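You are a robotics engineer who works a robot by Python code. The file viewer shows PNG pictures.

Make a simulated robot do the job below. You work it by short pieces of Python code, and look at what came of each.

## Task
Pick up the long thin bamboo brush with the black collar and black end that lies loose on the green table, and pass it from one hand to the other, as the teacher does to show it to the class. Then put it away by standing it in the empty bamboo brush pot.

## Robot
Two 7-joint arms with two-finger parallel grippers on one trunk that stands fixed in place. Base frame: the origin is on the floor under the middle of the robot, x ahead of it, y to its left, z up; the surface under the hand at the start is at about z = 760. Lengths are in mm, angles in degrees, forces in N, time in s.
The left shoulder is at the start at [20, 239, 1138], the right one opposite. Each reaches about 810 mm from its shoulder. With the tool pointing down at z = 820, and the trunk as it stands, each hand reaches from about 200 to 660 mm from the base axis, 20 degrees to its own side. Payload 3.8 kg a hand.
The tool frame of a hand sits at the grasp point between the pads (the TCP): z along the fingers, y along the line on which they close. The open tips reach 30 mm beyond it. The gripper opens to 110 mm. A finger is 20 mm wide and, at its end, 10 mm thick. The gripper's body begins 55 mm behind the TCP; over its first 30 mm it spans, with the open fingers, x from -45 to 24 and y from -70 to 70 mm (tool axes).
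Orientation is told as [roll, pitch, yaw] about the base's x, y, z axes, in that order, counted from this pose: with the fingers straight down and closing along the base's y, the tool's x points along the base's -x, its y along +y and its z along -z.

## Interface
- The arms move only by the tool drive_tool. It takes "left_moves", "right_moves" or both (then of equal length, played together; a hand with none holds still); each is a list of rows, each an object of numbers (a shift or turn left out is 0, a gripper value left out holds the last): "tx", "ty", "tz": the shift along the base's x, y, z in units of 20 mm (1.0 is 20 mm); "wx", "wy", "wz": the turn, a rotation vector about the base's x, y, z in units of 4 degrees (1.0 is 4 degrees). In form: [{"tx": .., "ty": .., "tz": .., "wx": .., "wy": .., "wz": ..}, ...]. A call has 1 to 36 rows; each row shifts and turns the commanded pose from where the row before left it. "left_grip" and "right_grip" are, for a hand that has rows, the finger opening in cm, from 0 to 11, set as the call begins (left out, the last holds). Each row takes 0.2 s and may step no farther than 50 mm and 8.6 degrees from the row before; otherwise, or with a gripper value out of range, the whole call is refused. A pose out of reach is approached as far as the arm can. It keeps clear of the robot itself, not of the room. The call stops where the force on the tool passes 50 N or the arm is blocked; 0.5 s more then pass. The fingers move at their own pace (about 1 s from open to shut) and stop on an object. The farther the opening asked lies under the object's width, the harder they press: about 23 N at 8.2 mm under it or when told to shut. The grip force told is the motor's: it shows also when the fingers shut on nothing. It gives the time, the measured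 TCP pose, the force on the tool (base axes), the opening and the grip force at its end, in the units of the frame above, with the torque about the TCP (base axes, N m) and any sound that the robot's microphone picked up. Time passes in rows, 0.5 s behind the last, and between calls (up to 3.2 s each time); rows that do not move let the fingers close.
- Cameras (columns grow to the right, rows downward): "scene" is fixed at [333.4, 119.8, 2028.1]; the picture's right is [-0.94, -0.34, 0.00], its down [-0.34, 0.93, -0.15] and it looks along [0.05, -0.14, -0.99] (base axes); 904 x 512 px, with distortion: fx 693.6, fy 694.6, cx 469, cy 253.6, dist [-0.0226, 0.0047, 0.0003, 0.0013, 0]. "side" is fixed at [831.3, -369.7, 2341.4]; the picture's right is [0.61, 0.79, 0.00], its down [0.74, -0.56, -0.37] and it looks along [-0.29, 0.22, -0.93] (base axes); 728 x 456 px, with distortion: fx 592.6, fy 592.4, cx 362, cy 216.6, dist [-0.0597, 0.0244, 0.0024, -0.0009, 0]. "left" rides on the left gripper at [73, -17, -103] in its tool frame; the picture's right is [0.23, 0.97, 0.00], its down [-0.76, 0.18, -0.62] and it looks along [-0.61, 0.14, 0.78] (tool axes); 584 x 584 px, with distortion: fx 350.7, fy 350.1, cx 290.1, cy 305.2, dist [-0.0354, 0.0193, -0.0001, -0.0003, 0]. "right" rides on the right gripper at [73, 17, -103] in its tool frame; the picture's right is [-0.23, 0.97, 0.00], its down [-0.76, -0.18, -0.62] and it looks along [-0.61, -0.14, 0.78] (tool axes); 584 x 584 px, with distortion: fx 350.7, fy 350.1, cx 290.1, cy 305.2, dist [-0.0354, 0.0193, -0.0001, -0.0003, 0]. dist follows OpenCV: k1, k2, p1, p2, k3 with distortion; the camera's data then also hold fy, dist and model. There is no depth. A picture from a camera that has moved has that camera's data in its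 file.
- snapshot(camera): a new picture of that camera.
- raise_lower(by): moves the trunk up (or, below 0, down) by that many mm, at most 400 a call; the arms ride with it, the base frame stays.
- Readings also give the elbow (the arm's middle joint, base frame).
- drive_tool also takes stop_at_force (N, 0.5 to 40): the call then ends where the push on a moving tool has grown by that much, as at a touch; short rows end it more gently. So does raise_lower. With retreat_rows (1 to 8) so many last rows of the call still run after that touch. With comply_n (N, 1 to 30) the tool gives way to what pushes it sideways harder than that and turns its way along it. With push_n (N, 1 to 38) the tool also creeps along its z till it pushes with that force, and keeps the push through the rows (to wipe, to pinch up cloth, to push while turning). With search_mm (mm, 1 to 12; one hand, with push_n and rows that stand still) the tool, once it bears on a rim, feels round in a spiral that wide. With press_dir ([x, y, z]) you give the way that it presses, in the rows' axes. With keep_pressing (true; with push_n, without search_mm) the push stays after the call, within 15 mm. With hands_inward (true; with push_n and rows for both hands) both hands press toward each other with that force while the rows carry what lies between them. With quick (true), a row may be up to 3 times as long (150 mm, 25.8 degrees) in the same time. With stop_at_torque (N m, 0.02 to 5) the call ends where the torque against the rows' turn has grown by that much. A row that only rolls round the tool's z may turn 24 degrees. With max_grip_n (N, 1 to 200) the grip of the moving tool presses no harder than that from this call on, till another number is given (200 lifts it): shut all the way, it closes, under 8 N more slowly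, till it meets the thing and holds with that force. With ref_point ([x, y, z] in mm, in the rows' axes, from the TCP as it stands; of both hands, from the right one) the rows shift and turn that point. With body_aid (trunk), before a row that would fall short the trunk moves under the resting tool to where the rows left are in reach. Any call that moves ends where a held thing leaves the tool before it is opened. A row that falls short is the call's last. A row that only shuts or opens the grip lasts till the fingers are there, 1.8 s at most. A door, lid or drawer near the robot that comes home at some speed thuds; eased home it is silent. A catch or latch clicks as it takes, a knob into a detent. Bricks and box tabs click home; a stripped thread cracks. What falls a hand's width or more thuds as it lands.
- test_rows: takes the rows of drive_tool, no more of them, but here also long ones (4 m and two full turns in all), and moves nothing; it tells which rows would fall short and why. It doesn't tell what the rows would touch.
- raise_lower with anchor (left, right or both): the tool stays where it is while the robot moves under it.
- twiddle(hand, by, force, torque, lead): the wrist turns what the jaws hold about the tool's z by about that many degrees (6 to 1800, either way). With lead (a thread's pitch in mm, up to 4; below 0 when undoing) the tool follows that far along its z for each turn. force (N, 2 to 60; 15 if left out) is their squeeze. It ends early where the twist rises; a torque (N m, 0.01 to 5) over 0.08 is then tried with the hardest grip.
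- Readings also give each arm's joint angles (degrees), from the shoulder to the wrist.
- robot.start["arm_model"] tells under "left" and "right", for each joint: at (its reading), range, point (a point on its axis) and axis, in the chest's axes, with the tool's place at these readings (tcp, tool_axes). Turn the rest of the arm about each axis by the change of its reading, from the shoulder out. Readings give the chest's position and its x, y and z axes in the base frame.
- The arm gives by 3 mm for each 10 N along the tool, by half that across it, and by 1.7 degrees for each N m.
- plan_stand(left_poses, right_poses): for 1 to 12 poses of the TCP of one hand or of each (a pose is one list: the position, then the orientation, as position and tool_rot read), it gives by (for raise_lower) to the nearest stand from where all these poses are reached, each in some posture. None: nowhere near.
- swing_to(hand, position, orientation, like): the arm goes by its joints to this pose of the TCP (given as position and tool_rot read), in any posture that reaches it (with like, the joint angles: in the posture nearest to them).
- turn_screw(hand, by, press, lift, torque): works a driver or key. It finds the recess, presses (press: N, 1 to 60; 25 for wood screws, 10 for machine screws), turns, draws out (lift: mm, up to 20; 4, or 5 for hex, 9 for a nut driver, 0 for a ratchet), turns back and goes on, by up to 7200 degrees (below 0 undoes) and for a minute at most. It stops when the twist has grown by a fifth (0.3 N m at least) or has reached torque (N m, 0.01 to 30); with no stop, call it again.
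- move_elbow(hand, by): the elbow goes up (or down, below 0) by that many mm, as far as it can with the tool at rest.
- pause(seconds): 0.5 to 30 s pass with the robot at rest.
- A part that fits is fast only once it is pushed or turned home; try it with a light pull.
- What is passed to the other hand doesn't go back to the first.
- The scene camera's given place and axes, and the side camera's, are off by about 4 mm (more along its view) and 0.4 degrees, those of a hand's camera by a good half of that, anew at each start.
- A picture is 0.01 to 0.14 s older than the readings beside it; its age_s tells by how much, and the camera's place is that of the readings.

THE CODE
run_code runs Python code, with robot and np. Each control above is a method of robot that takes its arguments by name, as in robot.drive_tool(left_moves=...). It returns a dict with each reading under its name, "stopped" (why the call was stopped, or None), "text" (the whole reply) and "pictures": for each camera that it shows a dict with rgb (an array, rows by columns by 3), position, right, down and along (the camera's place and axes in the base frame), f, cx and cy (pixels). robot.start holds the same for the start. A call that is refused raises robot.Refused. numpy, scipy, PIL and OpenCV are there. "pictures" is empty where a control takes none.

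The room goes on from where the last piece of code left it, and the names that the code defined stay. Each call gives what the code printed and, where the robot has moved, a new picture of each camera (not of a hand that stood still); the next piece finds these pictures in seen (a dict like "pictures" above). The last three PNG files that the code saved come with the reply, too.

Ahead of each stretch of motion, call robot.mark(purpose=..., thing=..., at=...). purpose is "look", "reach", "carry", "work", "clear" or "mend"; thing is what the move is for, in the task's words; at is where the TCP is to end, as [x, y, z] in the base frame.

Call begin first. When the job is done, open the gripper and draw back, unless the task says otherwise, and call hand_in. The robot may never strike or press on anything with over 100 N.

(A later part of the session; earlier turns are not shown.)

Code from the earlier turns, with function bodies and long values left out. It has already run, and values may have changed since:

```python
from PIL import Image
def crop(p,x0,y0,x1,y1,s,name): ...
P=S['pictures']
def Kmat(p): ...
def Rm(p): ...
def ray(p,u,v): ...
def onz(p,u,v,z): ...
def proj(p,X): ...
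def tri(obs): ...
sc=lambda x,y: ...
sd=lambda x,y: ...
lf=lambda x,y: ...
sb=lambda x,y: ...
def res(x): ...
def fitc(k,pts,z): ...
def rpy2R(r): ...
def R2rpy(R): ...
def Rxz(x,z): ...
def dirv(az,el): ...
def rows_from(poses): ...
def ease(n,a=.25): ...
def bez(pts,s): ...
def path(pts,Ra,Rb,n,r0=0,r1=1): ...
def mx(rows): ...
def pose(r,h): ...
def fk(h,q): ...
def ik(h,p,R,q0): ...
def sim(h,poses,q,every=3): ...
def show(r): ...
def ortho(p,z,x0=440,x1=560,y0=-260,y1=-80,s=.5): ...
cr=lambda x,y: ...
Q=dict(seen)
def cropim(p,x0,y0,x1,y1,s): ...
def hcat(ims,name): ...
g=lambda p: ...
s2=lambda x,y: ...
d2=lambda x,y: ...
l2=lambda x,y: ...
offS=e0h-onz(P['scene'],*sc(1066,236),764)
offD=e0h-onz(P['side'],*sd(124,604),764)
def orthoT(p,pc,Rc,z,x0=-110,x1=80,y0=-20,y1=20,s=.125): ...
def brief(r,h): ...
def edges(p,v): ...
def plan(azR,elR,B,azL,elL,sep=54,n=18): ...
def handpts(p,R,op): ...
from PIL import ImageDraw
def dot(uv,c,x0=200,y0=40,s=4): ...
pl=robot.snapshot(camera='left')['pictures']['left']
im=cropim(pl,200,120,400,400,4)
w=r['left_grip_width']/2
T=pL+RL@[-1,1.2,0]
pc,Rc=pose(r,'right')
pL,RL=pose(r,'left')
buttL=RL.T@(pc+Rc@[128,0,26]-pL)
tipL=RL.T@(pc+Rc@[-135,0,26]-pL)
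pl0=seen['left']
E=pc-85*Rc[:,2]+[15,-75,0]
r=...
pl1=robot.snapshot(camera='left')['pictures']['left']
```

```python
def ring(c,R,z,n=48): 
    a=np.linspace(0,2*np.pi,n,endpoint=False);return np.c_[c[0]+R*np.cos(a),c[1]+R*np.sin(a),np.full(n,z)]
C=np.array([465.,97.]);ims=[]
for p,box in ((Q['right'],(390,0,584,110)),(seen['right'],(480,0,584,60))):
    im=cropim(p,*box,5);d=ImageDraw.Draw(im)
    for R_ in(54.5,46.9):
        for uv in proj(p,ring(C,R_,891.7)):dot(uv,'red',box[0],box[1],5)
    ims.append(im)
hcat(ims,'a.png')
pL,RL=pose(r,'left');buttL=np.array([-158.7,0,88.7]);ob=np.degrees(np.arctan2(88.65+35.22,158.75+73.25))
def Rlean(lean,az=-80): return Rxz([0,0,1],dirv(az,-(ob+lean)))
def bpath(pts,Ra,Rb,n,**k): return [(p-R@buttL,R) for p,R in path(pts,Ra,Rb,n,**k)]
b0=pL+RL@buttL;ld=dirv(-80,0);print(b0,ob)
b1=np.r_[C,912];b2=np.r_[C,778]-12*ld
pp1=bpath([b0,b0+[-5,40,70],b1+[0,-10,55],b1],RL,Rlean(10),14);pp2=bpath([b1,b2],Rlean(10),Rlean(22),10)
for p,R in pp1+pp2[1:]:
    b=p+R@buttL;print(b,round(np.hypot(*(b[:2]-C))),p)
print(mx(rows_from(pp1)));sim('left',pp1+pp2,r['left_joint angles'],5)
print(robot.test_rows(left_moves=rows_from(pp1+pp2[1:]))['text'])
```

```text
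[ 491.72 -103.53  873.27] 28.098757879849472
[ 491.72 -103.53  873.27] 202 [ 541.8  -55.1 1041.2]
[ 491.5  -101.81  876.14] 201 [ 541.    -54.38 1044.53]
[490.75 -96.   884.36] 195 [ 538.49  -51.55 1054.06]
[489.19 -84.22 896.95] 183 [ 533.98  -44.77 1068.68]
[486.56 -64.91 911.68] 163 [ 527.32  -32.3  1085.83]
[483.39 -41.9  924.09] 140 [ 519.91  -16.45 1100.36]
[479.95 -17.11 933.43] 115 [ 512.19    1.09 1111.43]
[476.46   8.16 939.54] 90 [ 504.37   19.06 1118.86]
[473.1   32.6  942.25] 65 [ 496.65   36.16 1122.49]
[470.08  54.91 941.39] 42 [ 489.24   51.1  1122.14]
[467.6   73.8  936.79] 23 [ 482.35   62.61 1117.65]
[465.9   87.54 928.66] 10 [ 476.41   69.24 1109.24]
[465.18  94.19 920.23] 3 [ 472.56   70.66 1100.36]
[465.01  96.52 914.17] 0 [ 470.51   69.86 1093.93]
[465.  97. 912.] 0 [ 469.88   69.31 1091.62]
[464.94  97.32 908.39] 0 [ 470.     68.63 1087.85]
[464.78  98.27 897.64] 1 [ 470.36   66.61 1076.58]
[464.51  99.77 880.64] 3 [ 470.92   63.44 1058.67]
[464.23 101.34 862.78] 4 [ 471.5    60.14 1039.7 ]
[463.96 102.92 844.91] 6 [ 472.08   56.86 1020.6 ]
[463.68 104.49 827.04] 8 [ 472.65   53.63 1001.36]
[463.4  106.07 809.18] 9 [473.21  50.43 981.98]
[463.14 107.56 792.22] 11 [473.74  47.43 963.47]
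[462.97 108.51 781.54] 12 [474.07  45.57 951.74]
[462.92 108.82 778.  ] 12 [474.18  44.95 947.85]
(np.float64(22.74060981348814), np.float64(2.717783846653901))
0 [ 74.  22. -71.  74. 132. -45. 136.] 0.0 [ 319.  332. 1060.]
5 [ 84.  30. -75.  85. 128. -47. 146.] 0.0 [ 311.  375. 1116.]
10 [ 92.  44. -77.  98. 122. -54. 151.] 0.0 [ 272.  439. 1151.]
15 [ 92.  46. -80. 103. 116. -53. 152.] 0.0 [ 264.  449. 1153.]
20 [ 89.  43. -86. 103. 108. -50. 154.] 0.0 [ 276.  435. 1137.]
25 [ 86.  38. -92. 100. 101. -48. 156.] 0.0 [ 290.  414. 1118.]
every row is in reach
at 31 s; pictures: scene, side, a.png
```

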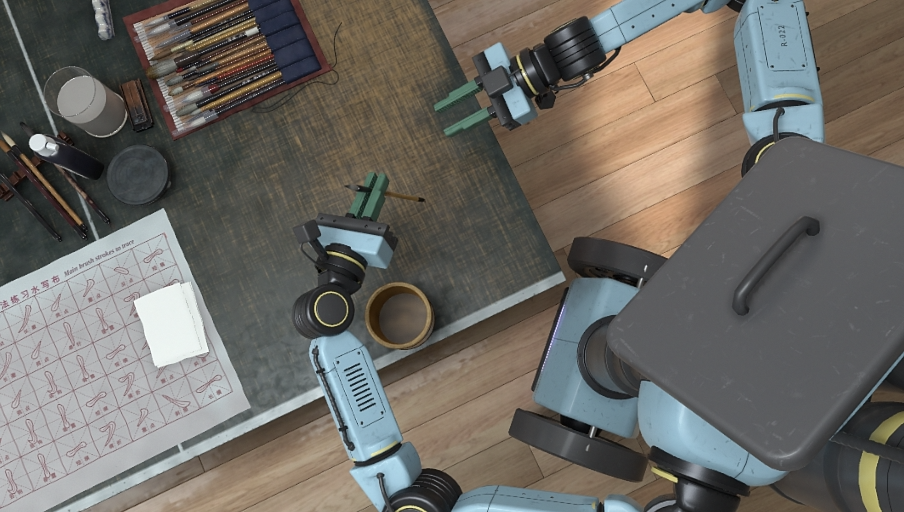

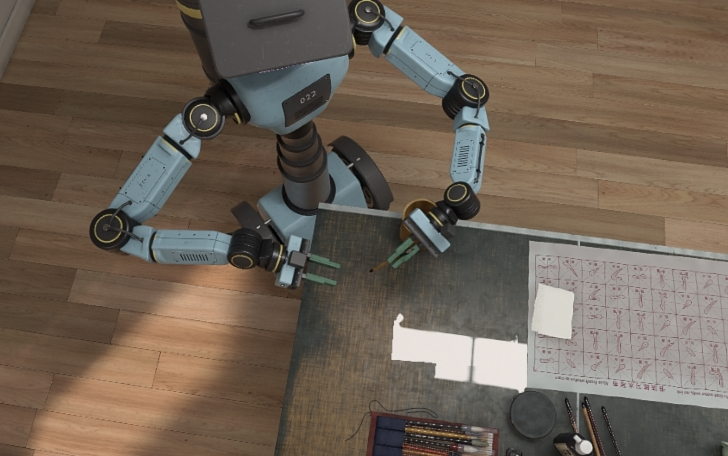

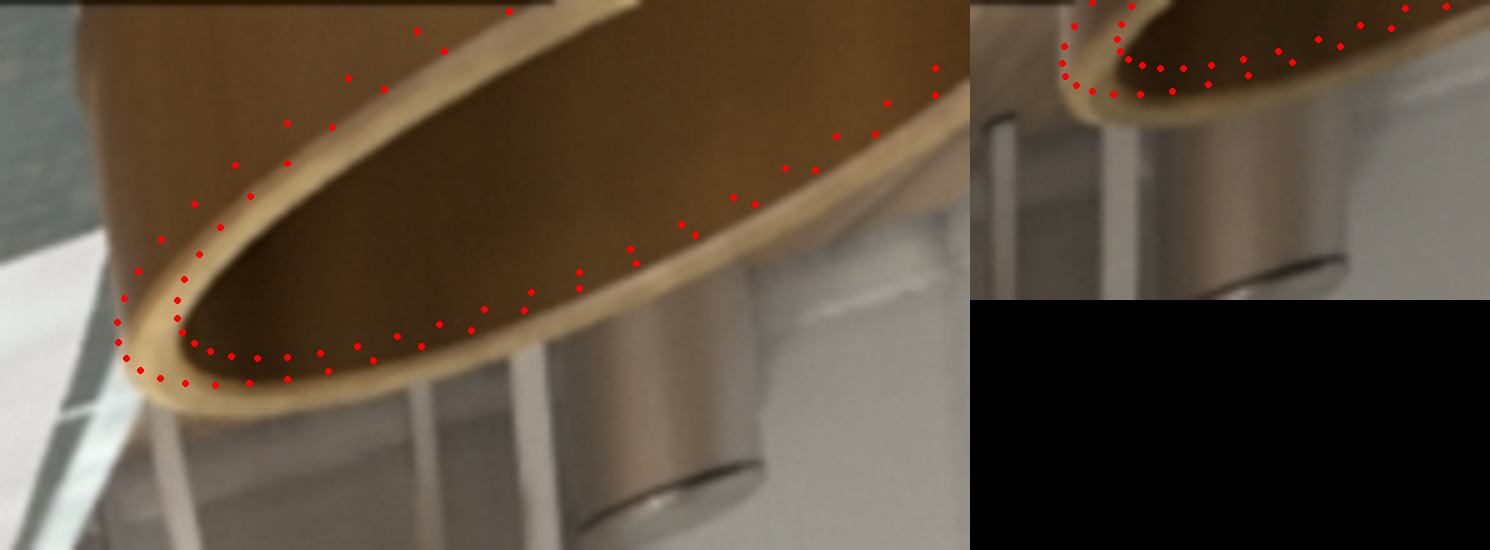

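```python
C=np.array([463.5,98.]);b1=np.r_[C,890]
pp1=bpath([b0,b0+[-5,40,70],b1+[0,-8,90],b1],RL,Rlean(11),15)
for p,R in pp1:
    b=p+R@buttL;print(round(b[2]),round(np.hypot(*(b[:2]-C))),end=' | ')
robot.mark(purpose='carry',thing='long thin bamboo brush into the bamboo brush pot',at=[473,42,941])
r=robot.drive_tool(left_moves=rows_from(pp1));show(r)
def overlay(r,name='a.png'):
    pL,RL=pose(r,'left');ims=[]
    for k,box,s,off in (('scene',(330,230,460,360),5,offS),('side',(370,160,470,270),6,offD),('right',(420,0,584,300),2,0)):
        p=robot.snapshot(camera=k)['pictures'][k];im=cropim(p,*box,s);dd=ImageDraw.Draw(im)
        for X,c in ((np.array([pL+RL@(buttL+(tipL-buttL)*t) for t in np.linspace(0,1,6)]),'red'),(ring(C,46.2,897,16),'cyan')):
            for uv in proj(p,X-off):
                x,y=(uv[0]+.5-box[0])*s,(uv[1]+.5-box[1])*s;dd.ellipse((x-2,y-2,x+2,y+2),fill=c)
        ims.append(im)
    hcat(ims,name);print('butt',pL+RL@buttL)
overlay(r)
```

```text
873 203 | 876 202 | 883 197 | 895 187 | 909 170 | 922 149 | 932 126 | 939 101 | 943 78 | 942 55 | 938 35 | 928 18 | 914 7 | 902 2 | 893 0 | 890 0 | time_s: 34.3
left_position: [470.1, 67.8, 1069.3]
left_tool_rot: [0.3, 51.1, 100.4]
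left_ft_force: [-0.8, 0.5, -0.1]
left_ft_torque: [0.01, -0.01, 0.03]
left_grip_width: 6.5
left_finger_force: 18.7
left_joint angles: [90.7, 45.9, -81.7, 104.4, 113.8, -51.2, 153.0]
left_elbow: [265.0, 451.8, 1140.3]
right_position: [468.3, -215.3, 1033.3]
right_tool_rot: [-0.1, -68.2, 42.0]
right_ft_force: [-0.3, -0.8, -0.3]
right_ft_torque: [0.0, -0.02, 0.0]
right_grip_width: 30.2
right_finger_force: 0.0
right_joint angles: [59.9, 74.4, -63.0, 126.7, -115.4, 26.1, -160.7]
right_elbow: [120.4, -539.7, 1090.1]
left joints allow a turn about the tool's z of: [330.0, -20.0]
trunk travel left (down, up): [-234.0, 336.0]
chest position: [-0.8, 0.6, 1136.3]
chest axes: [[1.0, 0.0, 0.0], [0.0, 1.0, 0.0], [0.0, 0.0, 1.0]]
butt [464.11  97.84 890.09]
at 34 s; pictures: scene, left, side, a.png
```

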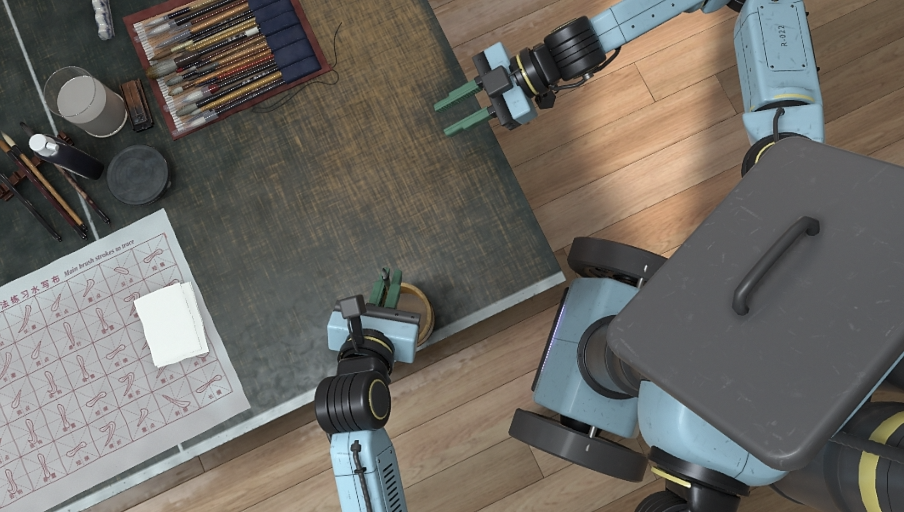

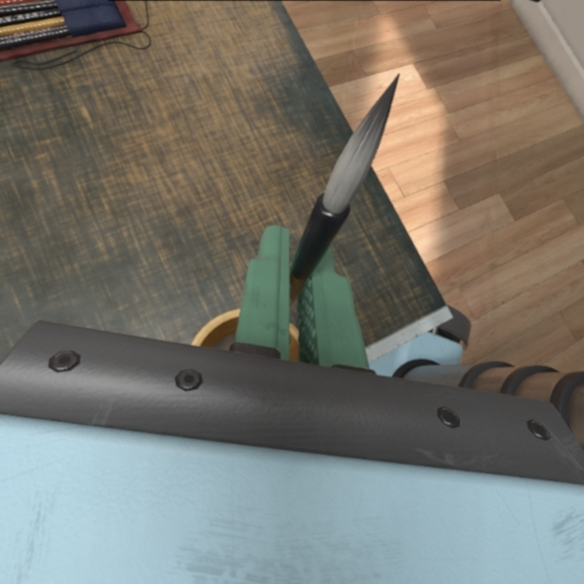

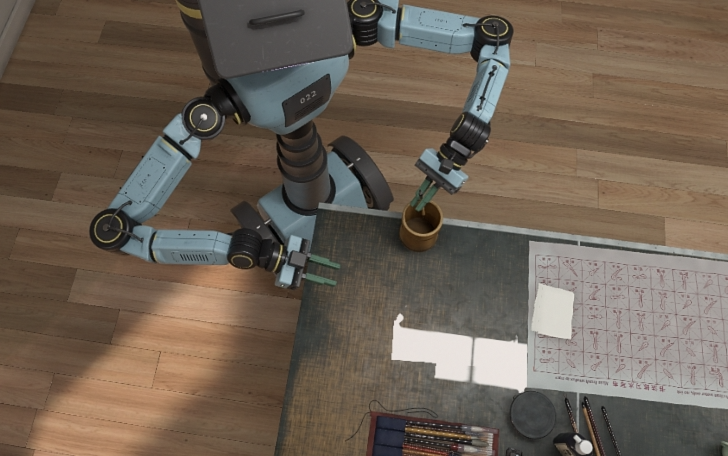

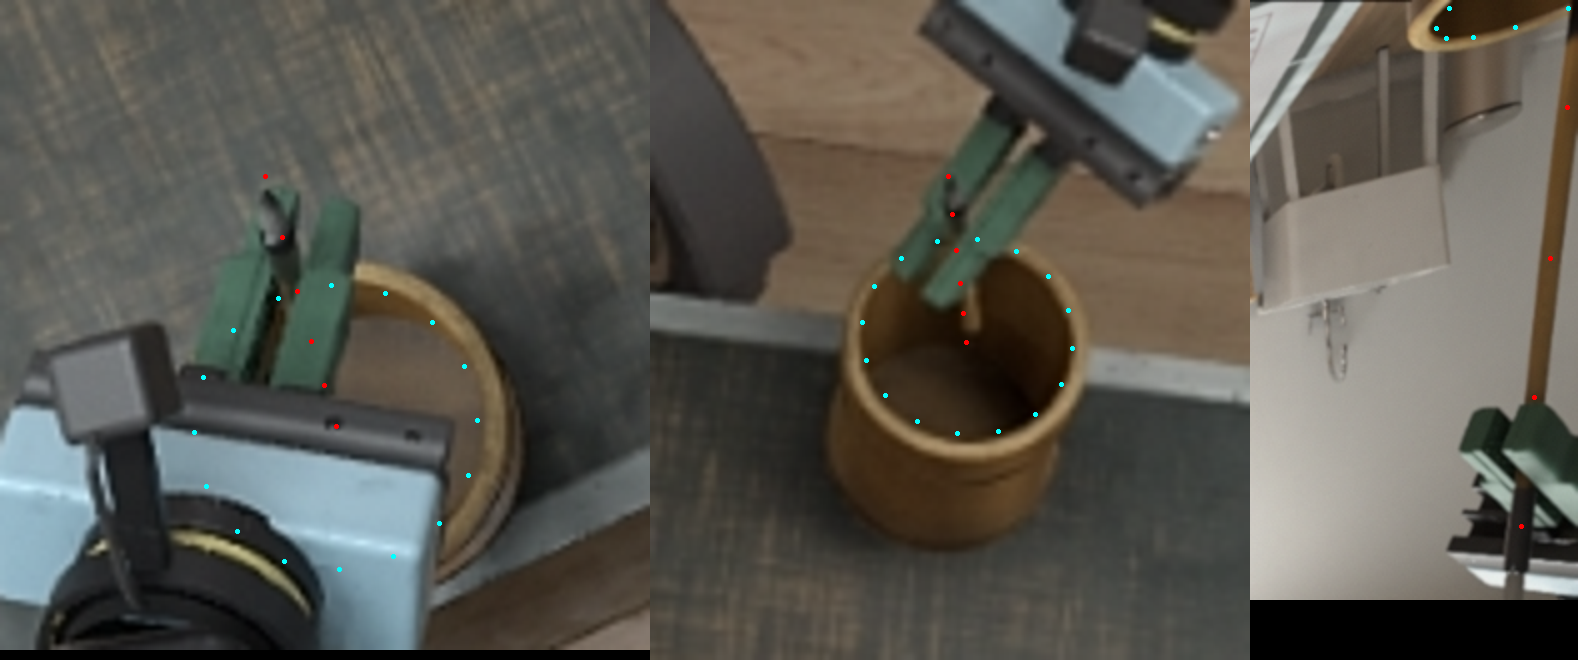

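```python
pL,RL=pose(r,'left');b0=pL+RL@buttL;b2=np.r_[C,782]-12*ld
robot.mark(purpose='carry',thing='long thin bamboo brush into the bamboo brush pot',at=[473,46,941])
r=robot.drive_tool(left_moves=rows_from(bpath([b0,b2],RL,Rlean(21.5),9)));brief(r,'left')
pa=robot.snapshot(camera='left')['pictures']['left']
r=robot.drive_tool(left_moves=[dict(tz=-.065)]*14,stop_at_force=2.0);brief(r,'left')
pb=robot.snapshot(camera='left')['pictures']['left']
overlay(r);hcat([cropim(p,180,50,440,400,3) for p in(pa,pb)],'b.png')
```

```text
36.4 {'position': [470.8, 47.6, 951.9], 'tool_rot': [0.0, 40.4, 99.9], 'ft_force': [-0.1, 0.4, -0.5], 'ft_torque': [-0.01, 0.03, 0.04], 'grip_width': 6.5, 'finger_force': 19.0, 'joint angles': [86.3, 39.1, -92.2, 101.9, 100.9, -48.0, 156.9]} None
37.7 {'position': [469.5, 46.4, 949.6], 'tool_rot': [-0.1, 40.4, 99.9], 'ft_force': [0.0, 0.1, 0.1], 'ft_torque': [0.04, 0.01, 0.01], 'grip_width': 6.5, 'finger_force': 18.5, 'joint angles': [86.1, 39.0, -92.3, 101.9, 100.7, -47.9, 156.9]} stopped in row 4 (left hand): the force on the tool changed by as much as was asked; the commanded pose now lies on the row's line, as far along as the tool got
butt [458.76 108.85 779.2 ]
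at 38 s; pictures: scene, left, side, a.png, b.png
```

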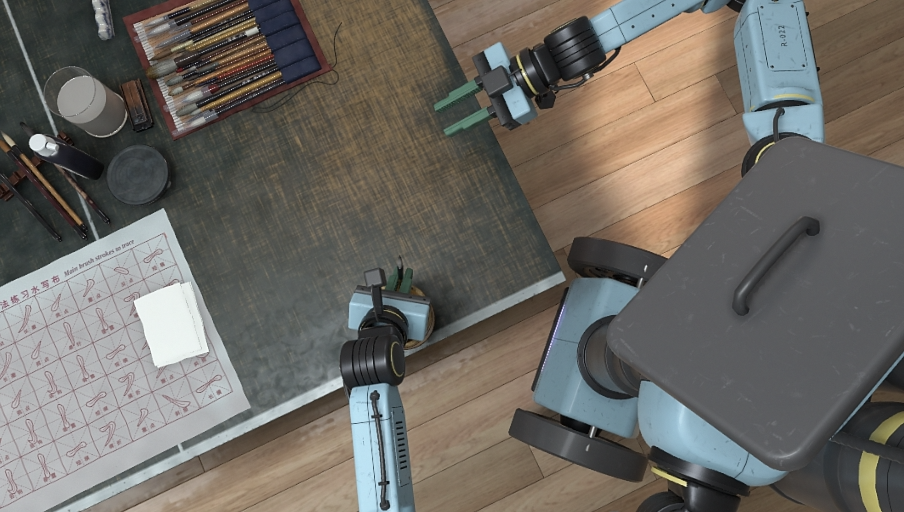

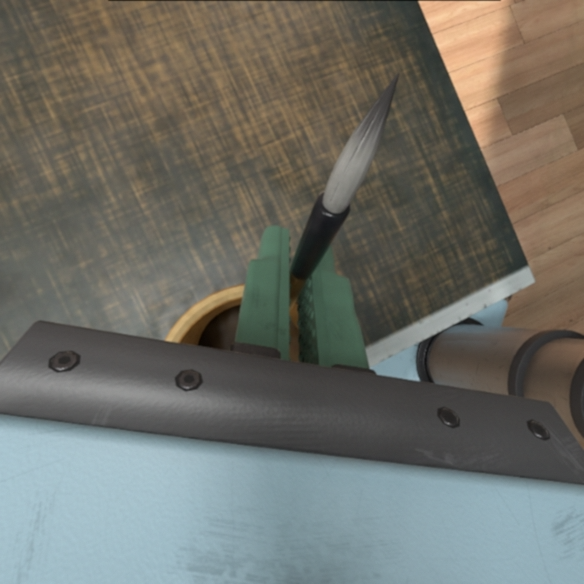

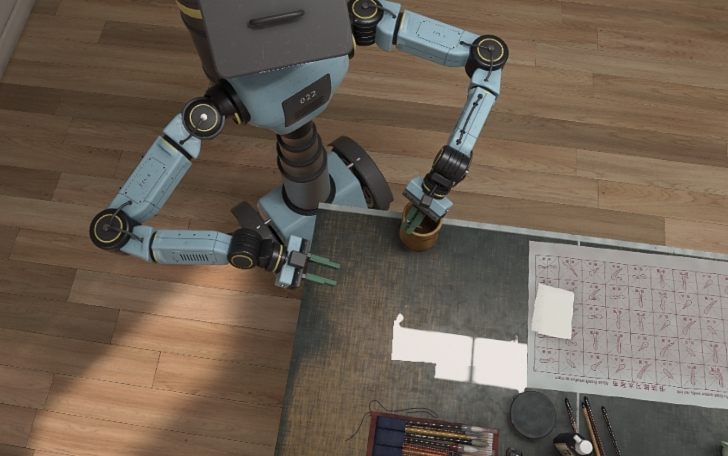

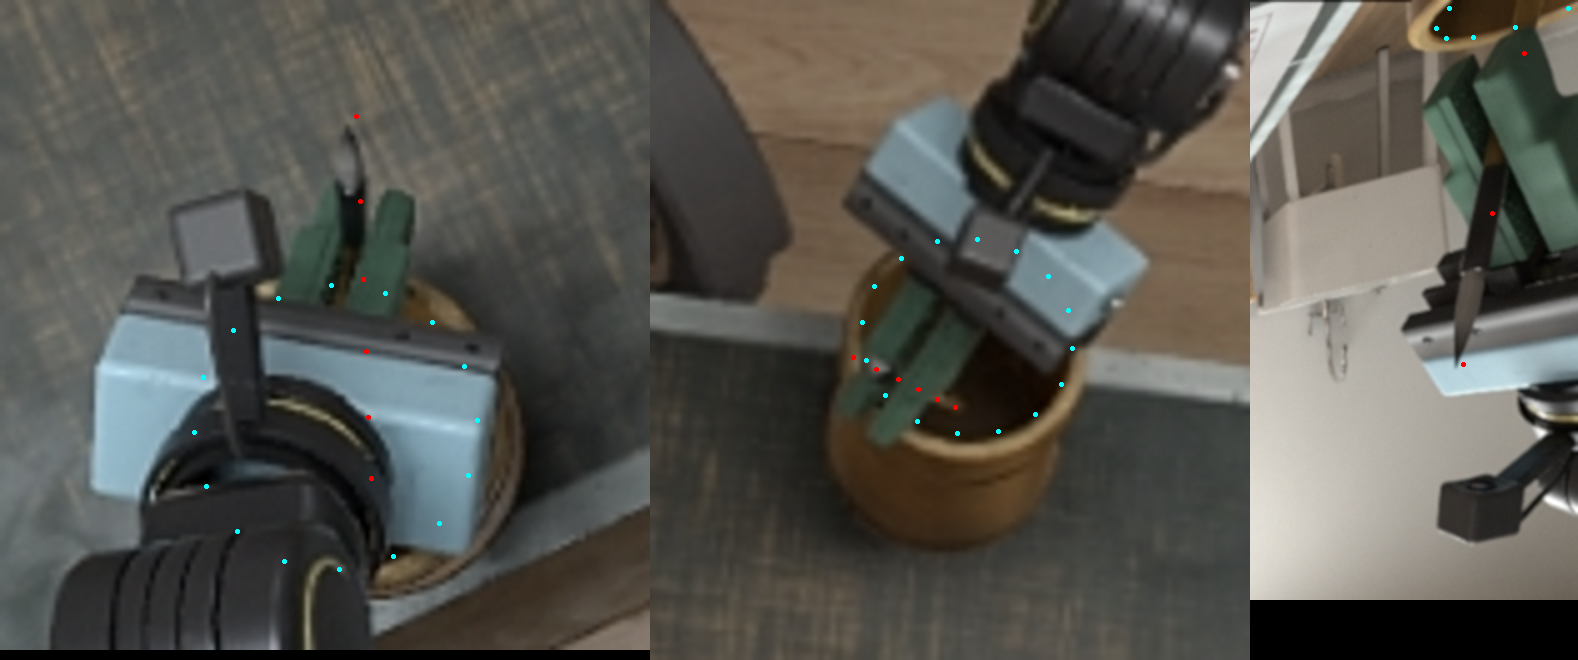

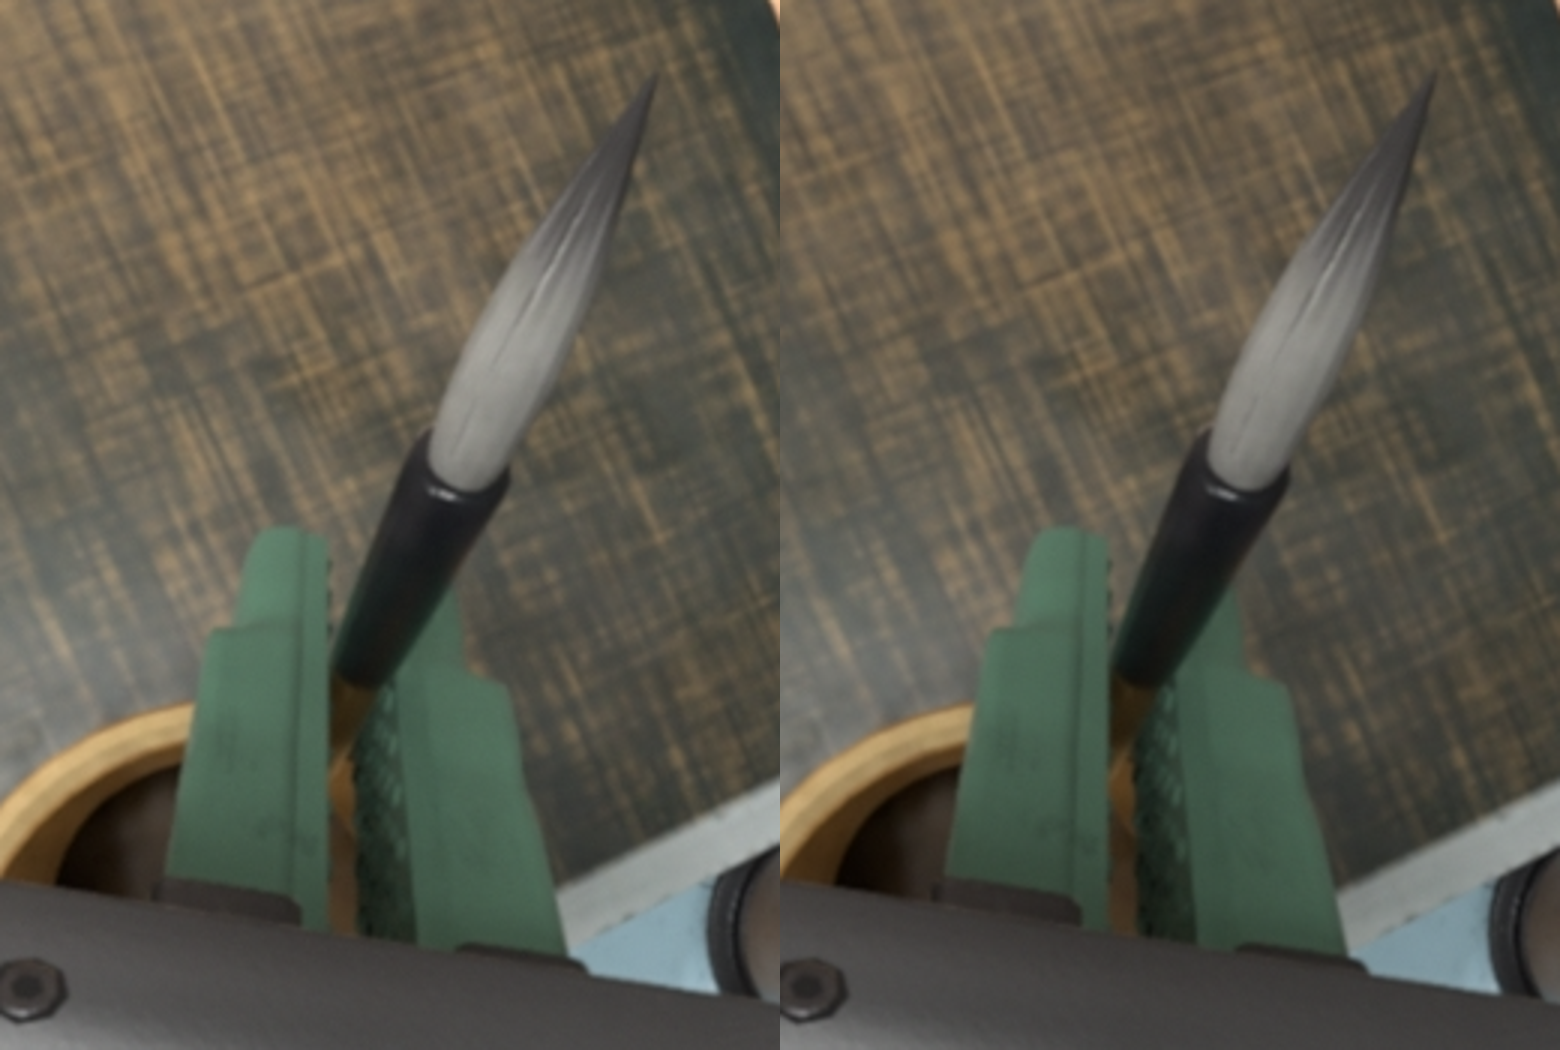

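```python
pL,RL=pose(r,'left');b0=pL+RL@buttL;uu=RL@(tipL-buttL);uu/=np.linalg.norm(uu)
im=cropim(pb,150,260,330,370,7);d=ImageDraw.Draw(im)
for R_ in (46.2,53.7):
    for uv in proj(pb,ring(C,R_,897,60)):dot(uv,'cyan',150,260,7)
for uv in proj(pb,ring(C,46.,779,60)):dot(uv,'lime',150,260,7)
X=b0+uu*(897-b0[2])/uu[2];dot(proj(pb,X)[0],'red',150,260,7);im.save('a.png')
print(X,np.hypot(*(X[:2]-C)),uu)
```

```text
[466.57  63.14 897.  ] 34.994601574395475 [ 0.06 -0.36  0.93]
at 38 s; pictures: a.png
```

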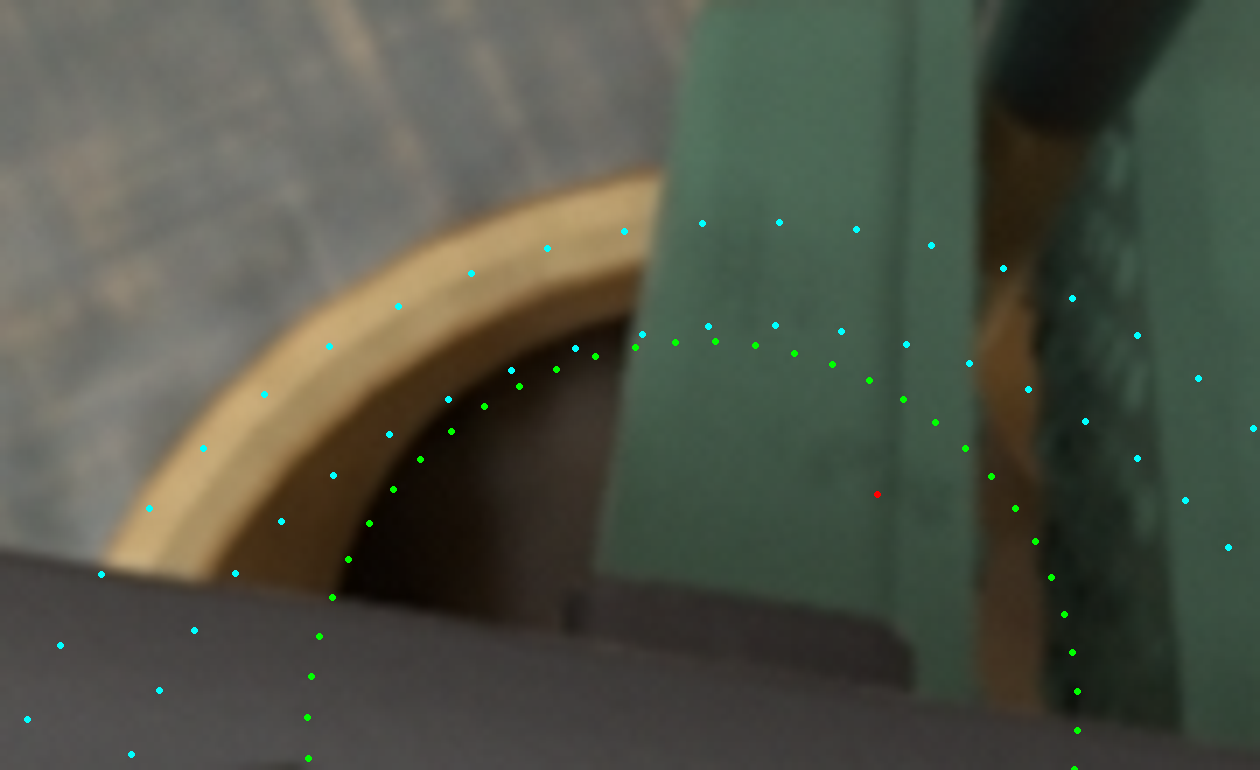

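```python
pp=bpath([b0,b0+[0,0,-.5]],RL,Rlean(24.8),4)
robot.mark(purpose='carry',thing='long thin bamboo brush into the bamboo brush pot',at=[float(v) for v in pp[-1][0]])
r=robot.drive_tool(left_moves=rows_from(pp));brief(r,'left')
pa=robot.snapshot(camera='left')['pictures']['left']
pL,RL=pose(r,'left');print(pL+RL@buttL)
if np.linalg.norm(r['left_ft_force'])<4:
    robot.mark(purpose='clear',thing='long thin bamboo brush',at=[float(v) for v in pL])
    r=robot.drive_tool(left_moves=[{}]*2,left_grip=3.6);brief(r,'left')
pb=robot.snapshot(camera='left')['pictures']['left']
hcat([cropim(p,160,50,440,400,3) for p in(pa,pb)],'b.png')
```

```text
38.8 {'position': [473.2, 38.9, 945.3], 'tool_rot': [0.0, 37.0, 100.0], 'ft_force': [0.1, 0.2, 0.7], 'ft_torque': [-0.01, 0.03, 0.04], 'grip_width': 6.5, 'finger_force': 18.5, 'joint angles': [87.4, 36.1, -93.5, 100.2, 99.3, -50.2, 159.4]} None
[460.46 111.15 778.95]
39.8 {'position': [473.2, 38.8, 945.4], 'tool_rot': [-0.1, 37.0, 100.0], 'ft_force': [0.2, 0.6, 0.4], 'mean force': [0.11, 0.33, 0.12], 'ft_torque': [0.01, 0.02, -0.01], 'grip_width': 36.5, 'finger_force': 0.1, 'joint angles': [87.4, 36.1, -93.5, 100.2, 99.3, -50.2, 159.4]} None
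at 40 s; pictures: scene, left, side, b.png
```

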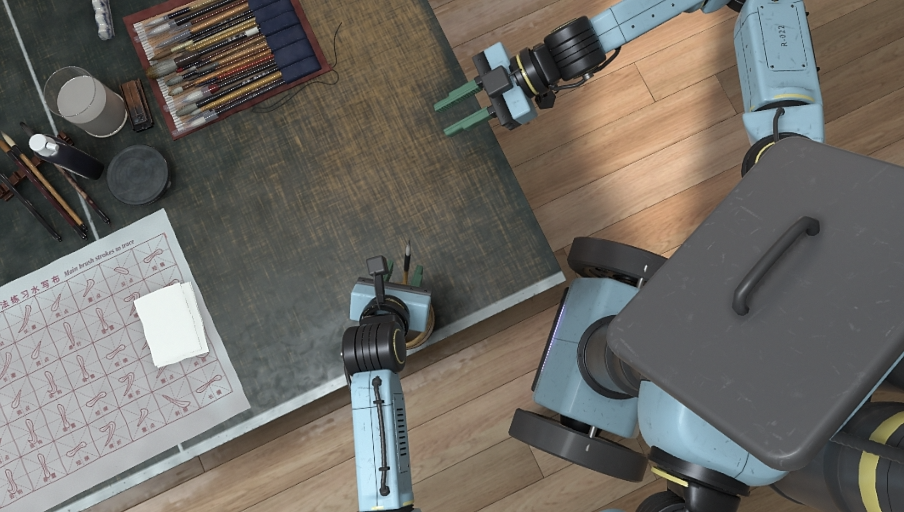

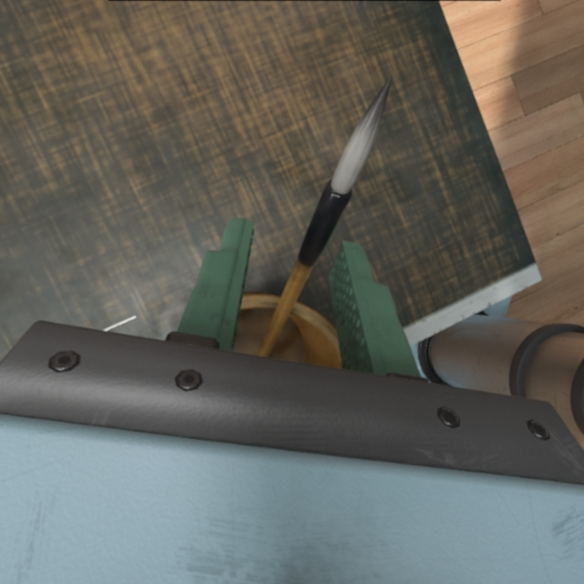

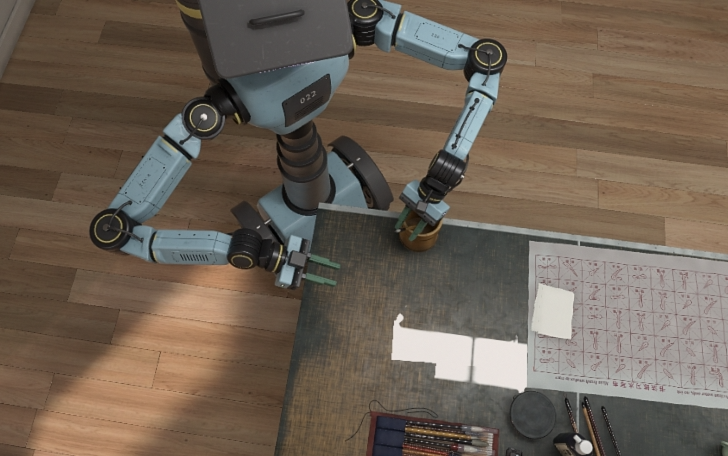

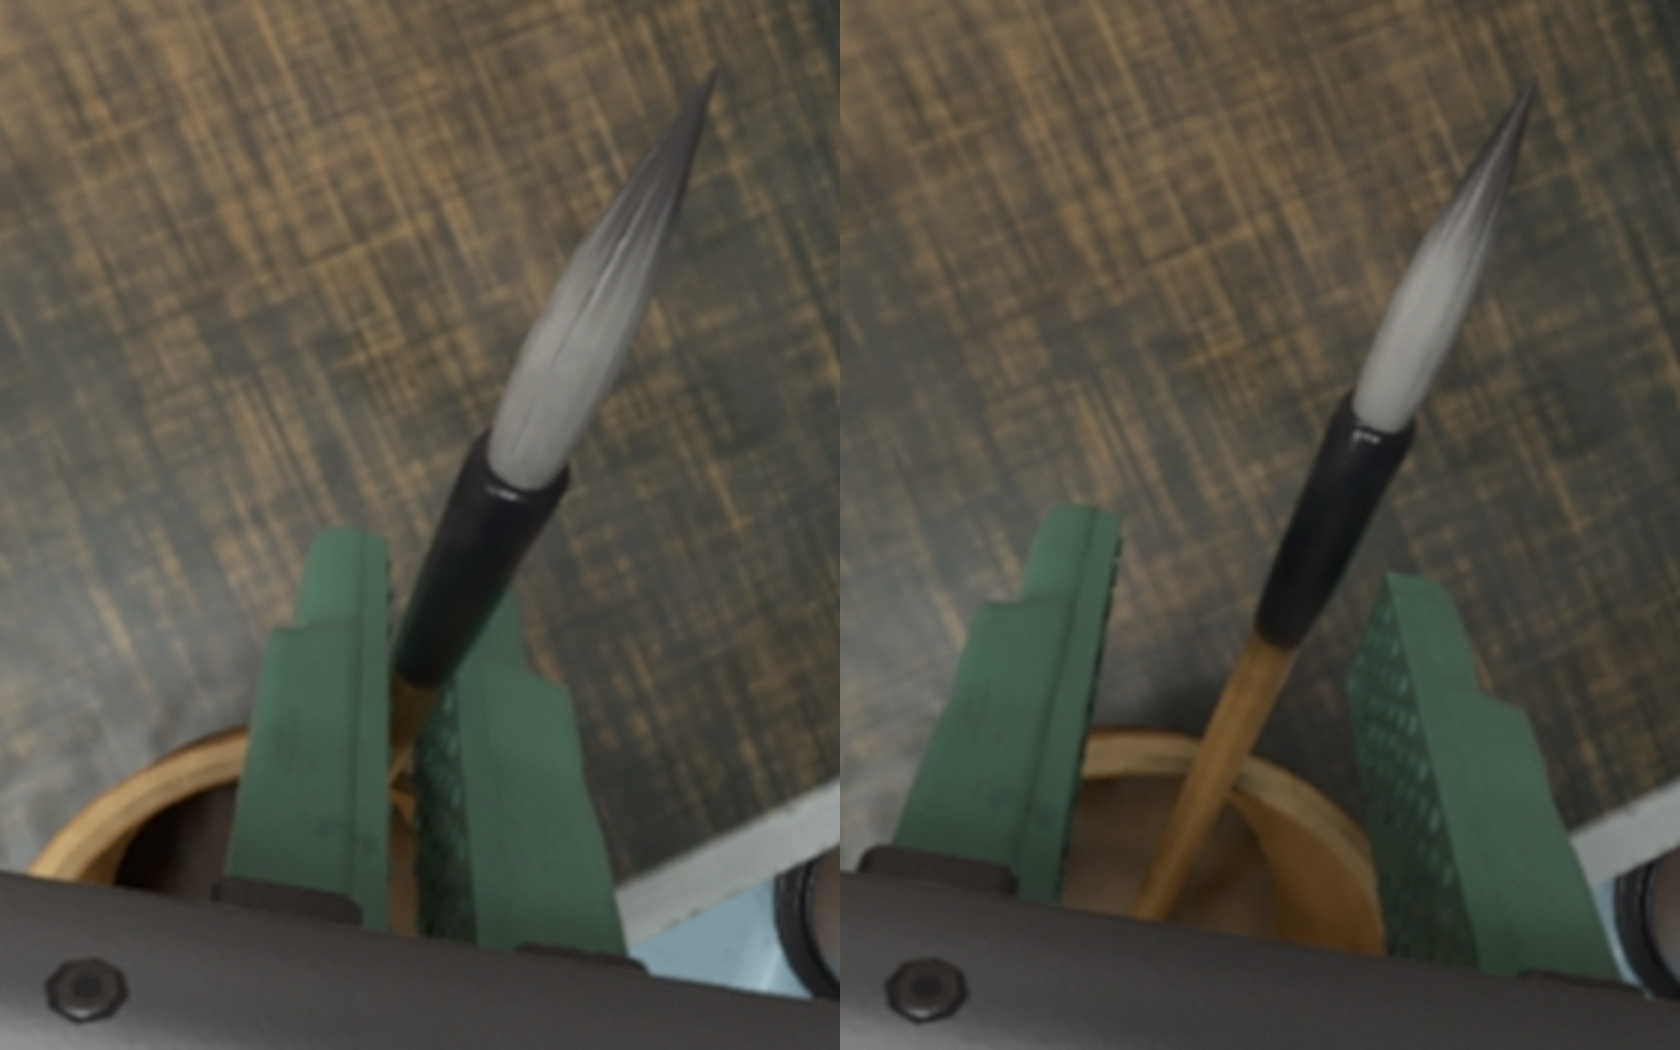

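```python
pL,RL=pose(r,'left');E=pL-150*RL[:,2]+[0,55,0]
robot.mark(purpose='clear',thing='long thin bamboo brush',at=[float(v) for v in E])
r=robot.drive_tool(left_moves=rows_from(path([pL,pL-100*RL[:,2],E],RL,RL,9)),left_grip=7);show(r)
F={k:robot.snapshot(camera=k)['pictures'][k] for k in('scene','side','right','left')}
hcat([cropim(F['scene'],340,220,460,360,5),cropim(F['side'],370,170,470,270,6),cropim(F['right'],420,0,584,250,2)],'a.png')
```

```text
time_s: 42.0
left_position: [456.8, 179.1, 1064.9]
left_tool_rot: [-0.1, 37.0, 100.0]
left_ft_force: [1.0, -0.4, -0.1]
left_ft_torque: [0.02, 0.0, 0.0]
left_grip_width: 70.5
left_finger_force: 0.0
left_joint angles: [97.0, 56.6, -84.7, 104.1, 116.4, -68.4, 146.1]
left_elbow: [220.6, 493.4, 1160.9]
right_position: [468.2, -215.2, 1033.4]
right_tool_rot: [-0.1, -68.3, 42.0]
right_ft_force: [0.6, 0.3, 0.7]
right_ft_torque: [-0.04, 0.02, 0.0]
right_grip_width: 30.2
right_finger_force: 0.0
right_joint angles: [60.0, 74.4, -62.9, 126.8, -115.2, 26.2, -160.8]
right_elbow: [123.1, -543.1, 1088.0]
left joints allow a turn about the tool's z of: [320.0, -30.0]
trunk travel left (down, up): [-233.0, 337.0]
chest position: [-0.6, -0.3, 1135.2]
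chest axes: [[1.0, 0.0, 0.0001], [0.0, 1.0, 0.0], [-0.0001, 0.0, 1.0]]
at 42 s; pictures: scene, left, side, a.png
```

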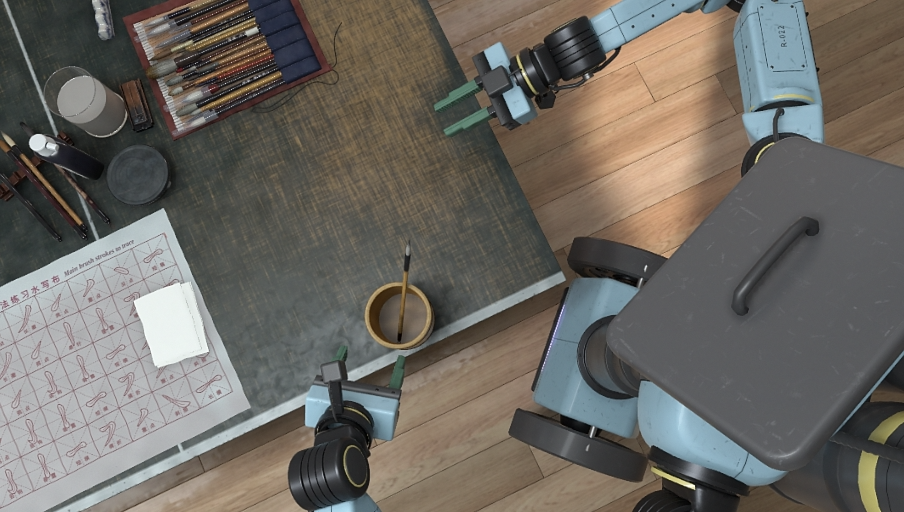

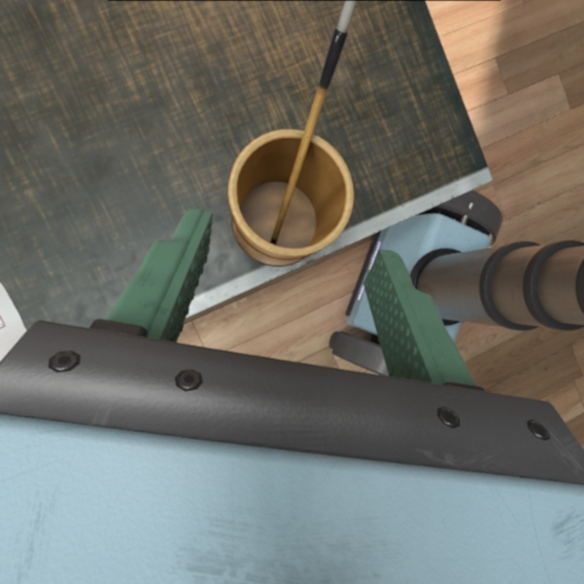

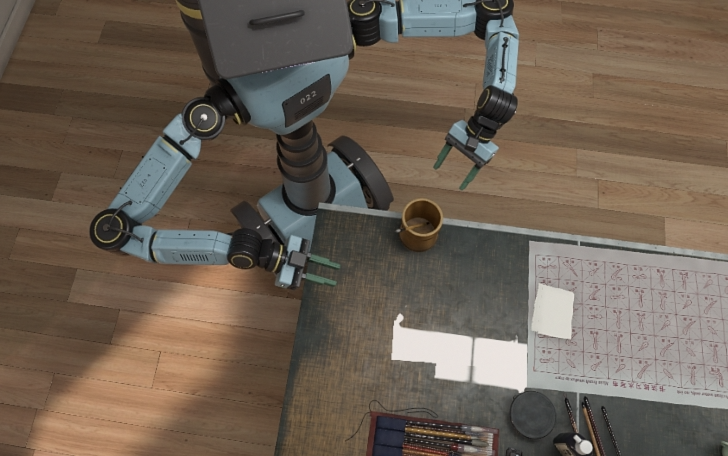

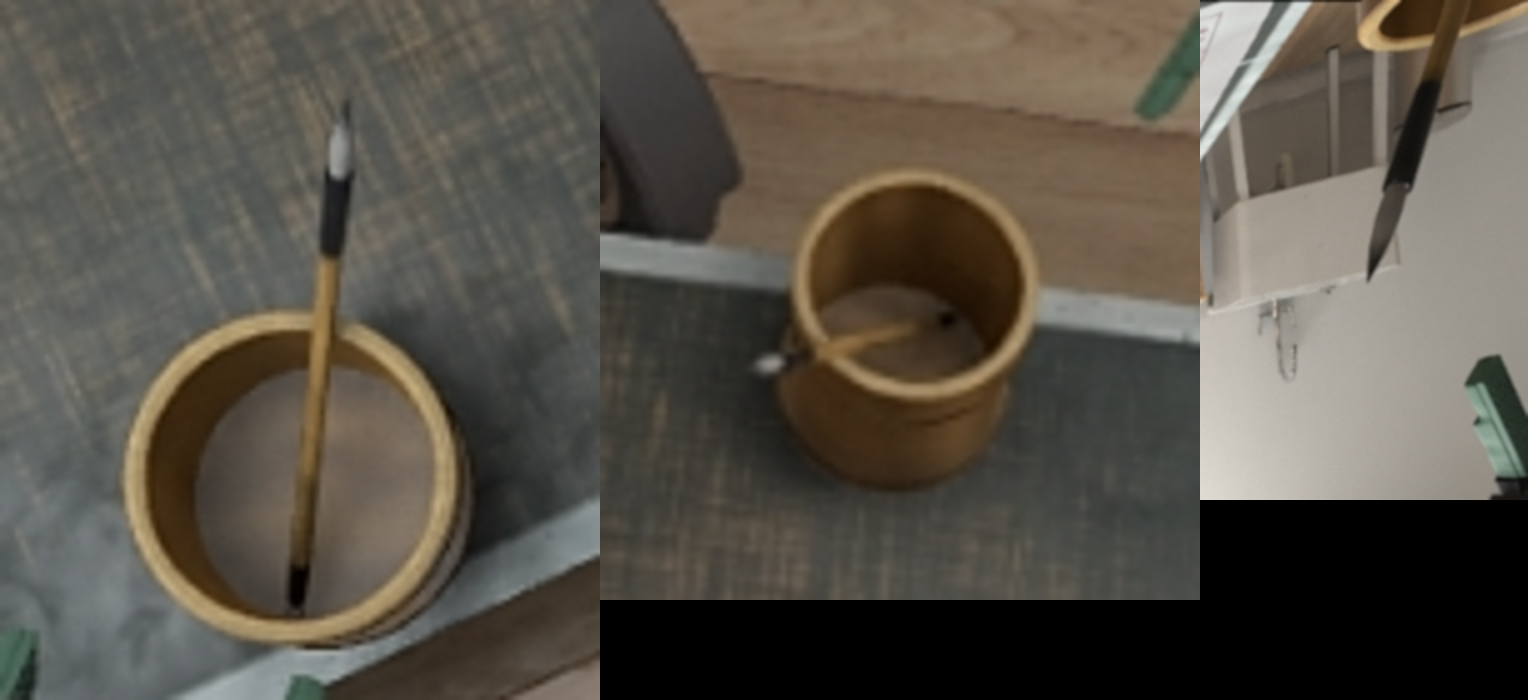

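```python
robot.pause(seconds=2)
F2={k:robot.snapshot(camera=k)['pictures'][k] for k in('scene','left')}
hcat([cropim(p['left'],210,0,380,280,3) for p in(F,F2)],'a.png')
Image.fromarray(np.clip(3*np.abs(F2['scene']['rgb'].astype(int)-P['scene']['rgb']),0,255).astype(np.uint8)).save('b.png')
```

```text
at 44 s; pictures: scene, side, a.png, b.png
```

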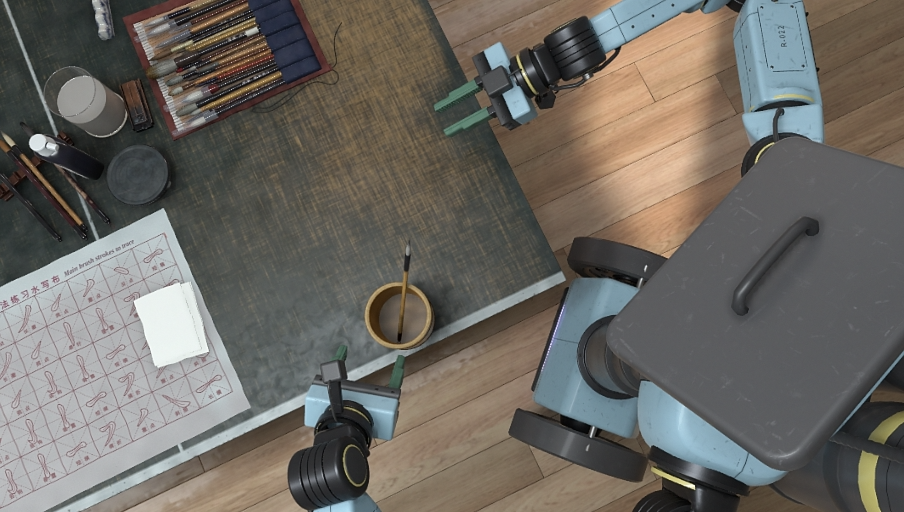

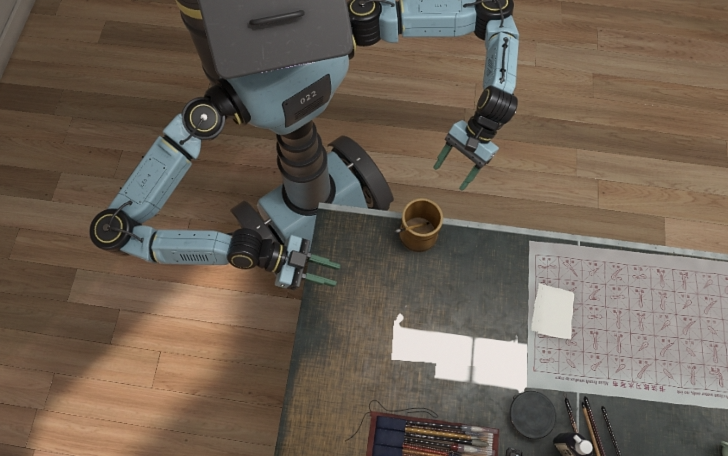

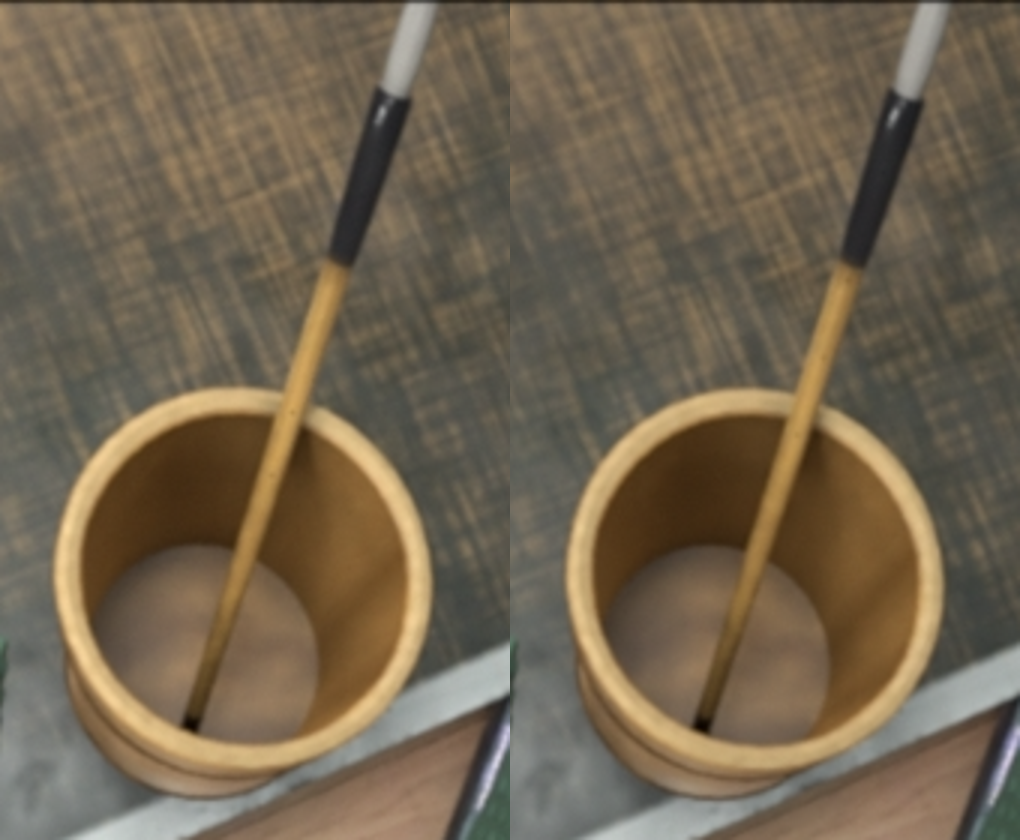

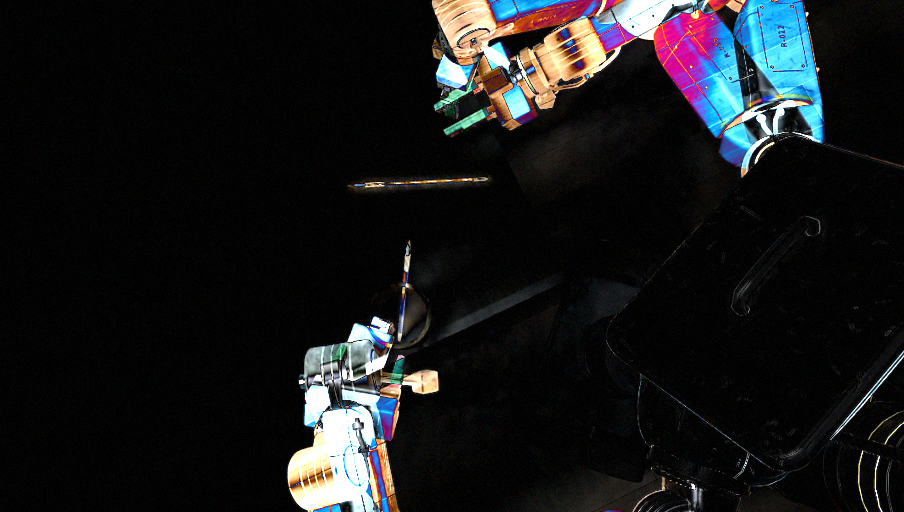

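Request:
hand_in()

```text
Handed in.
```

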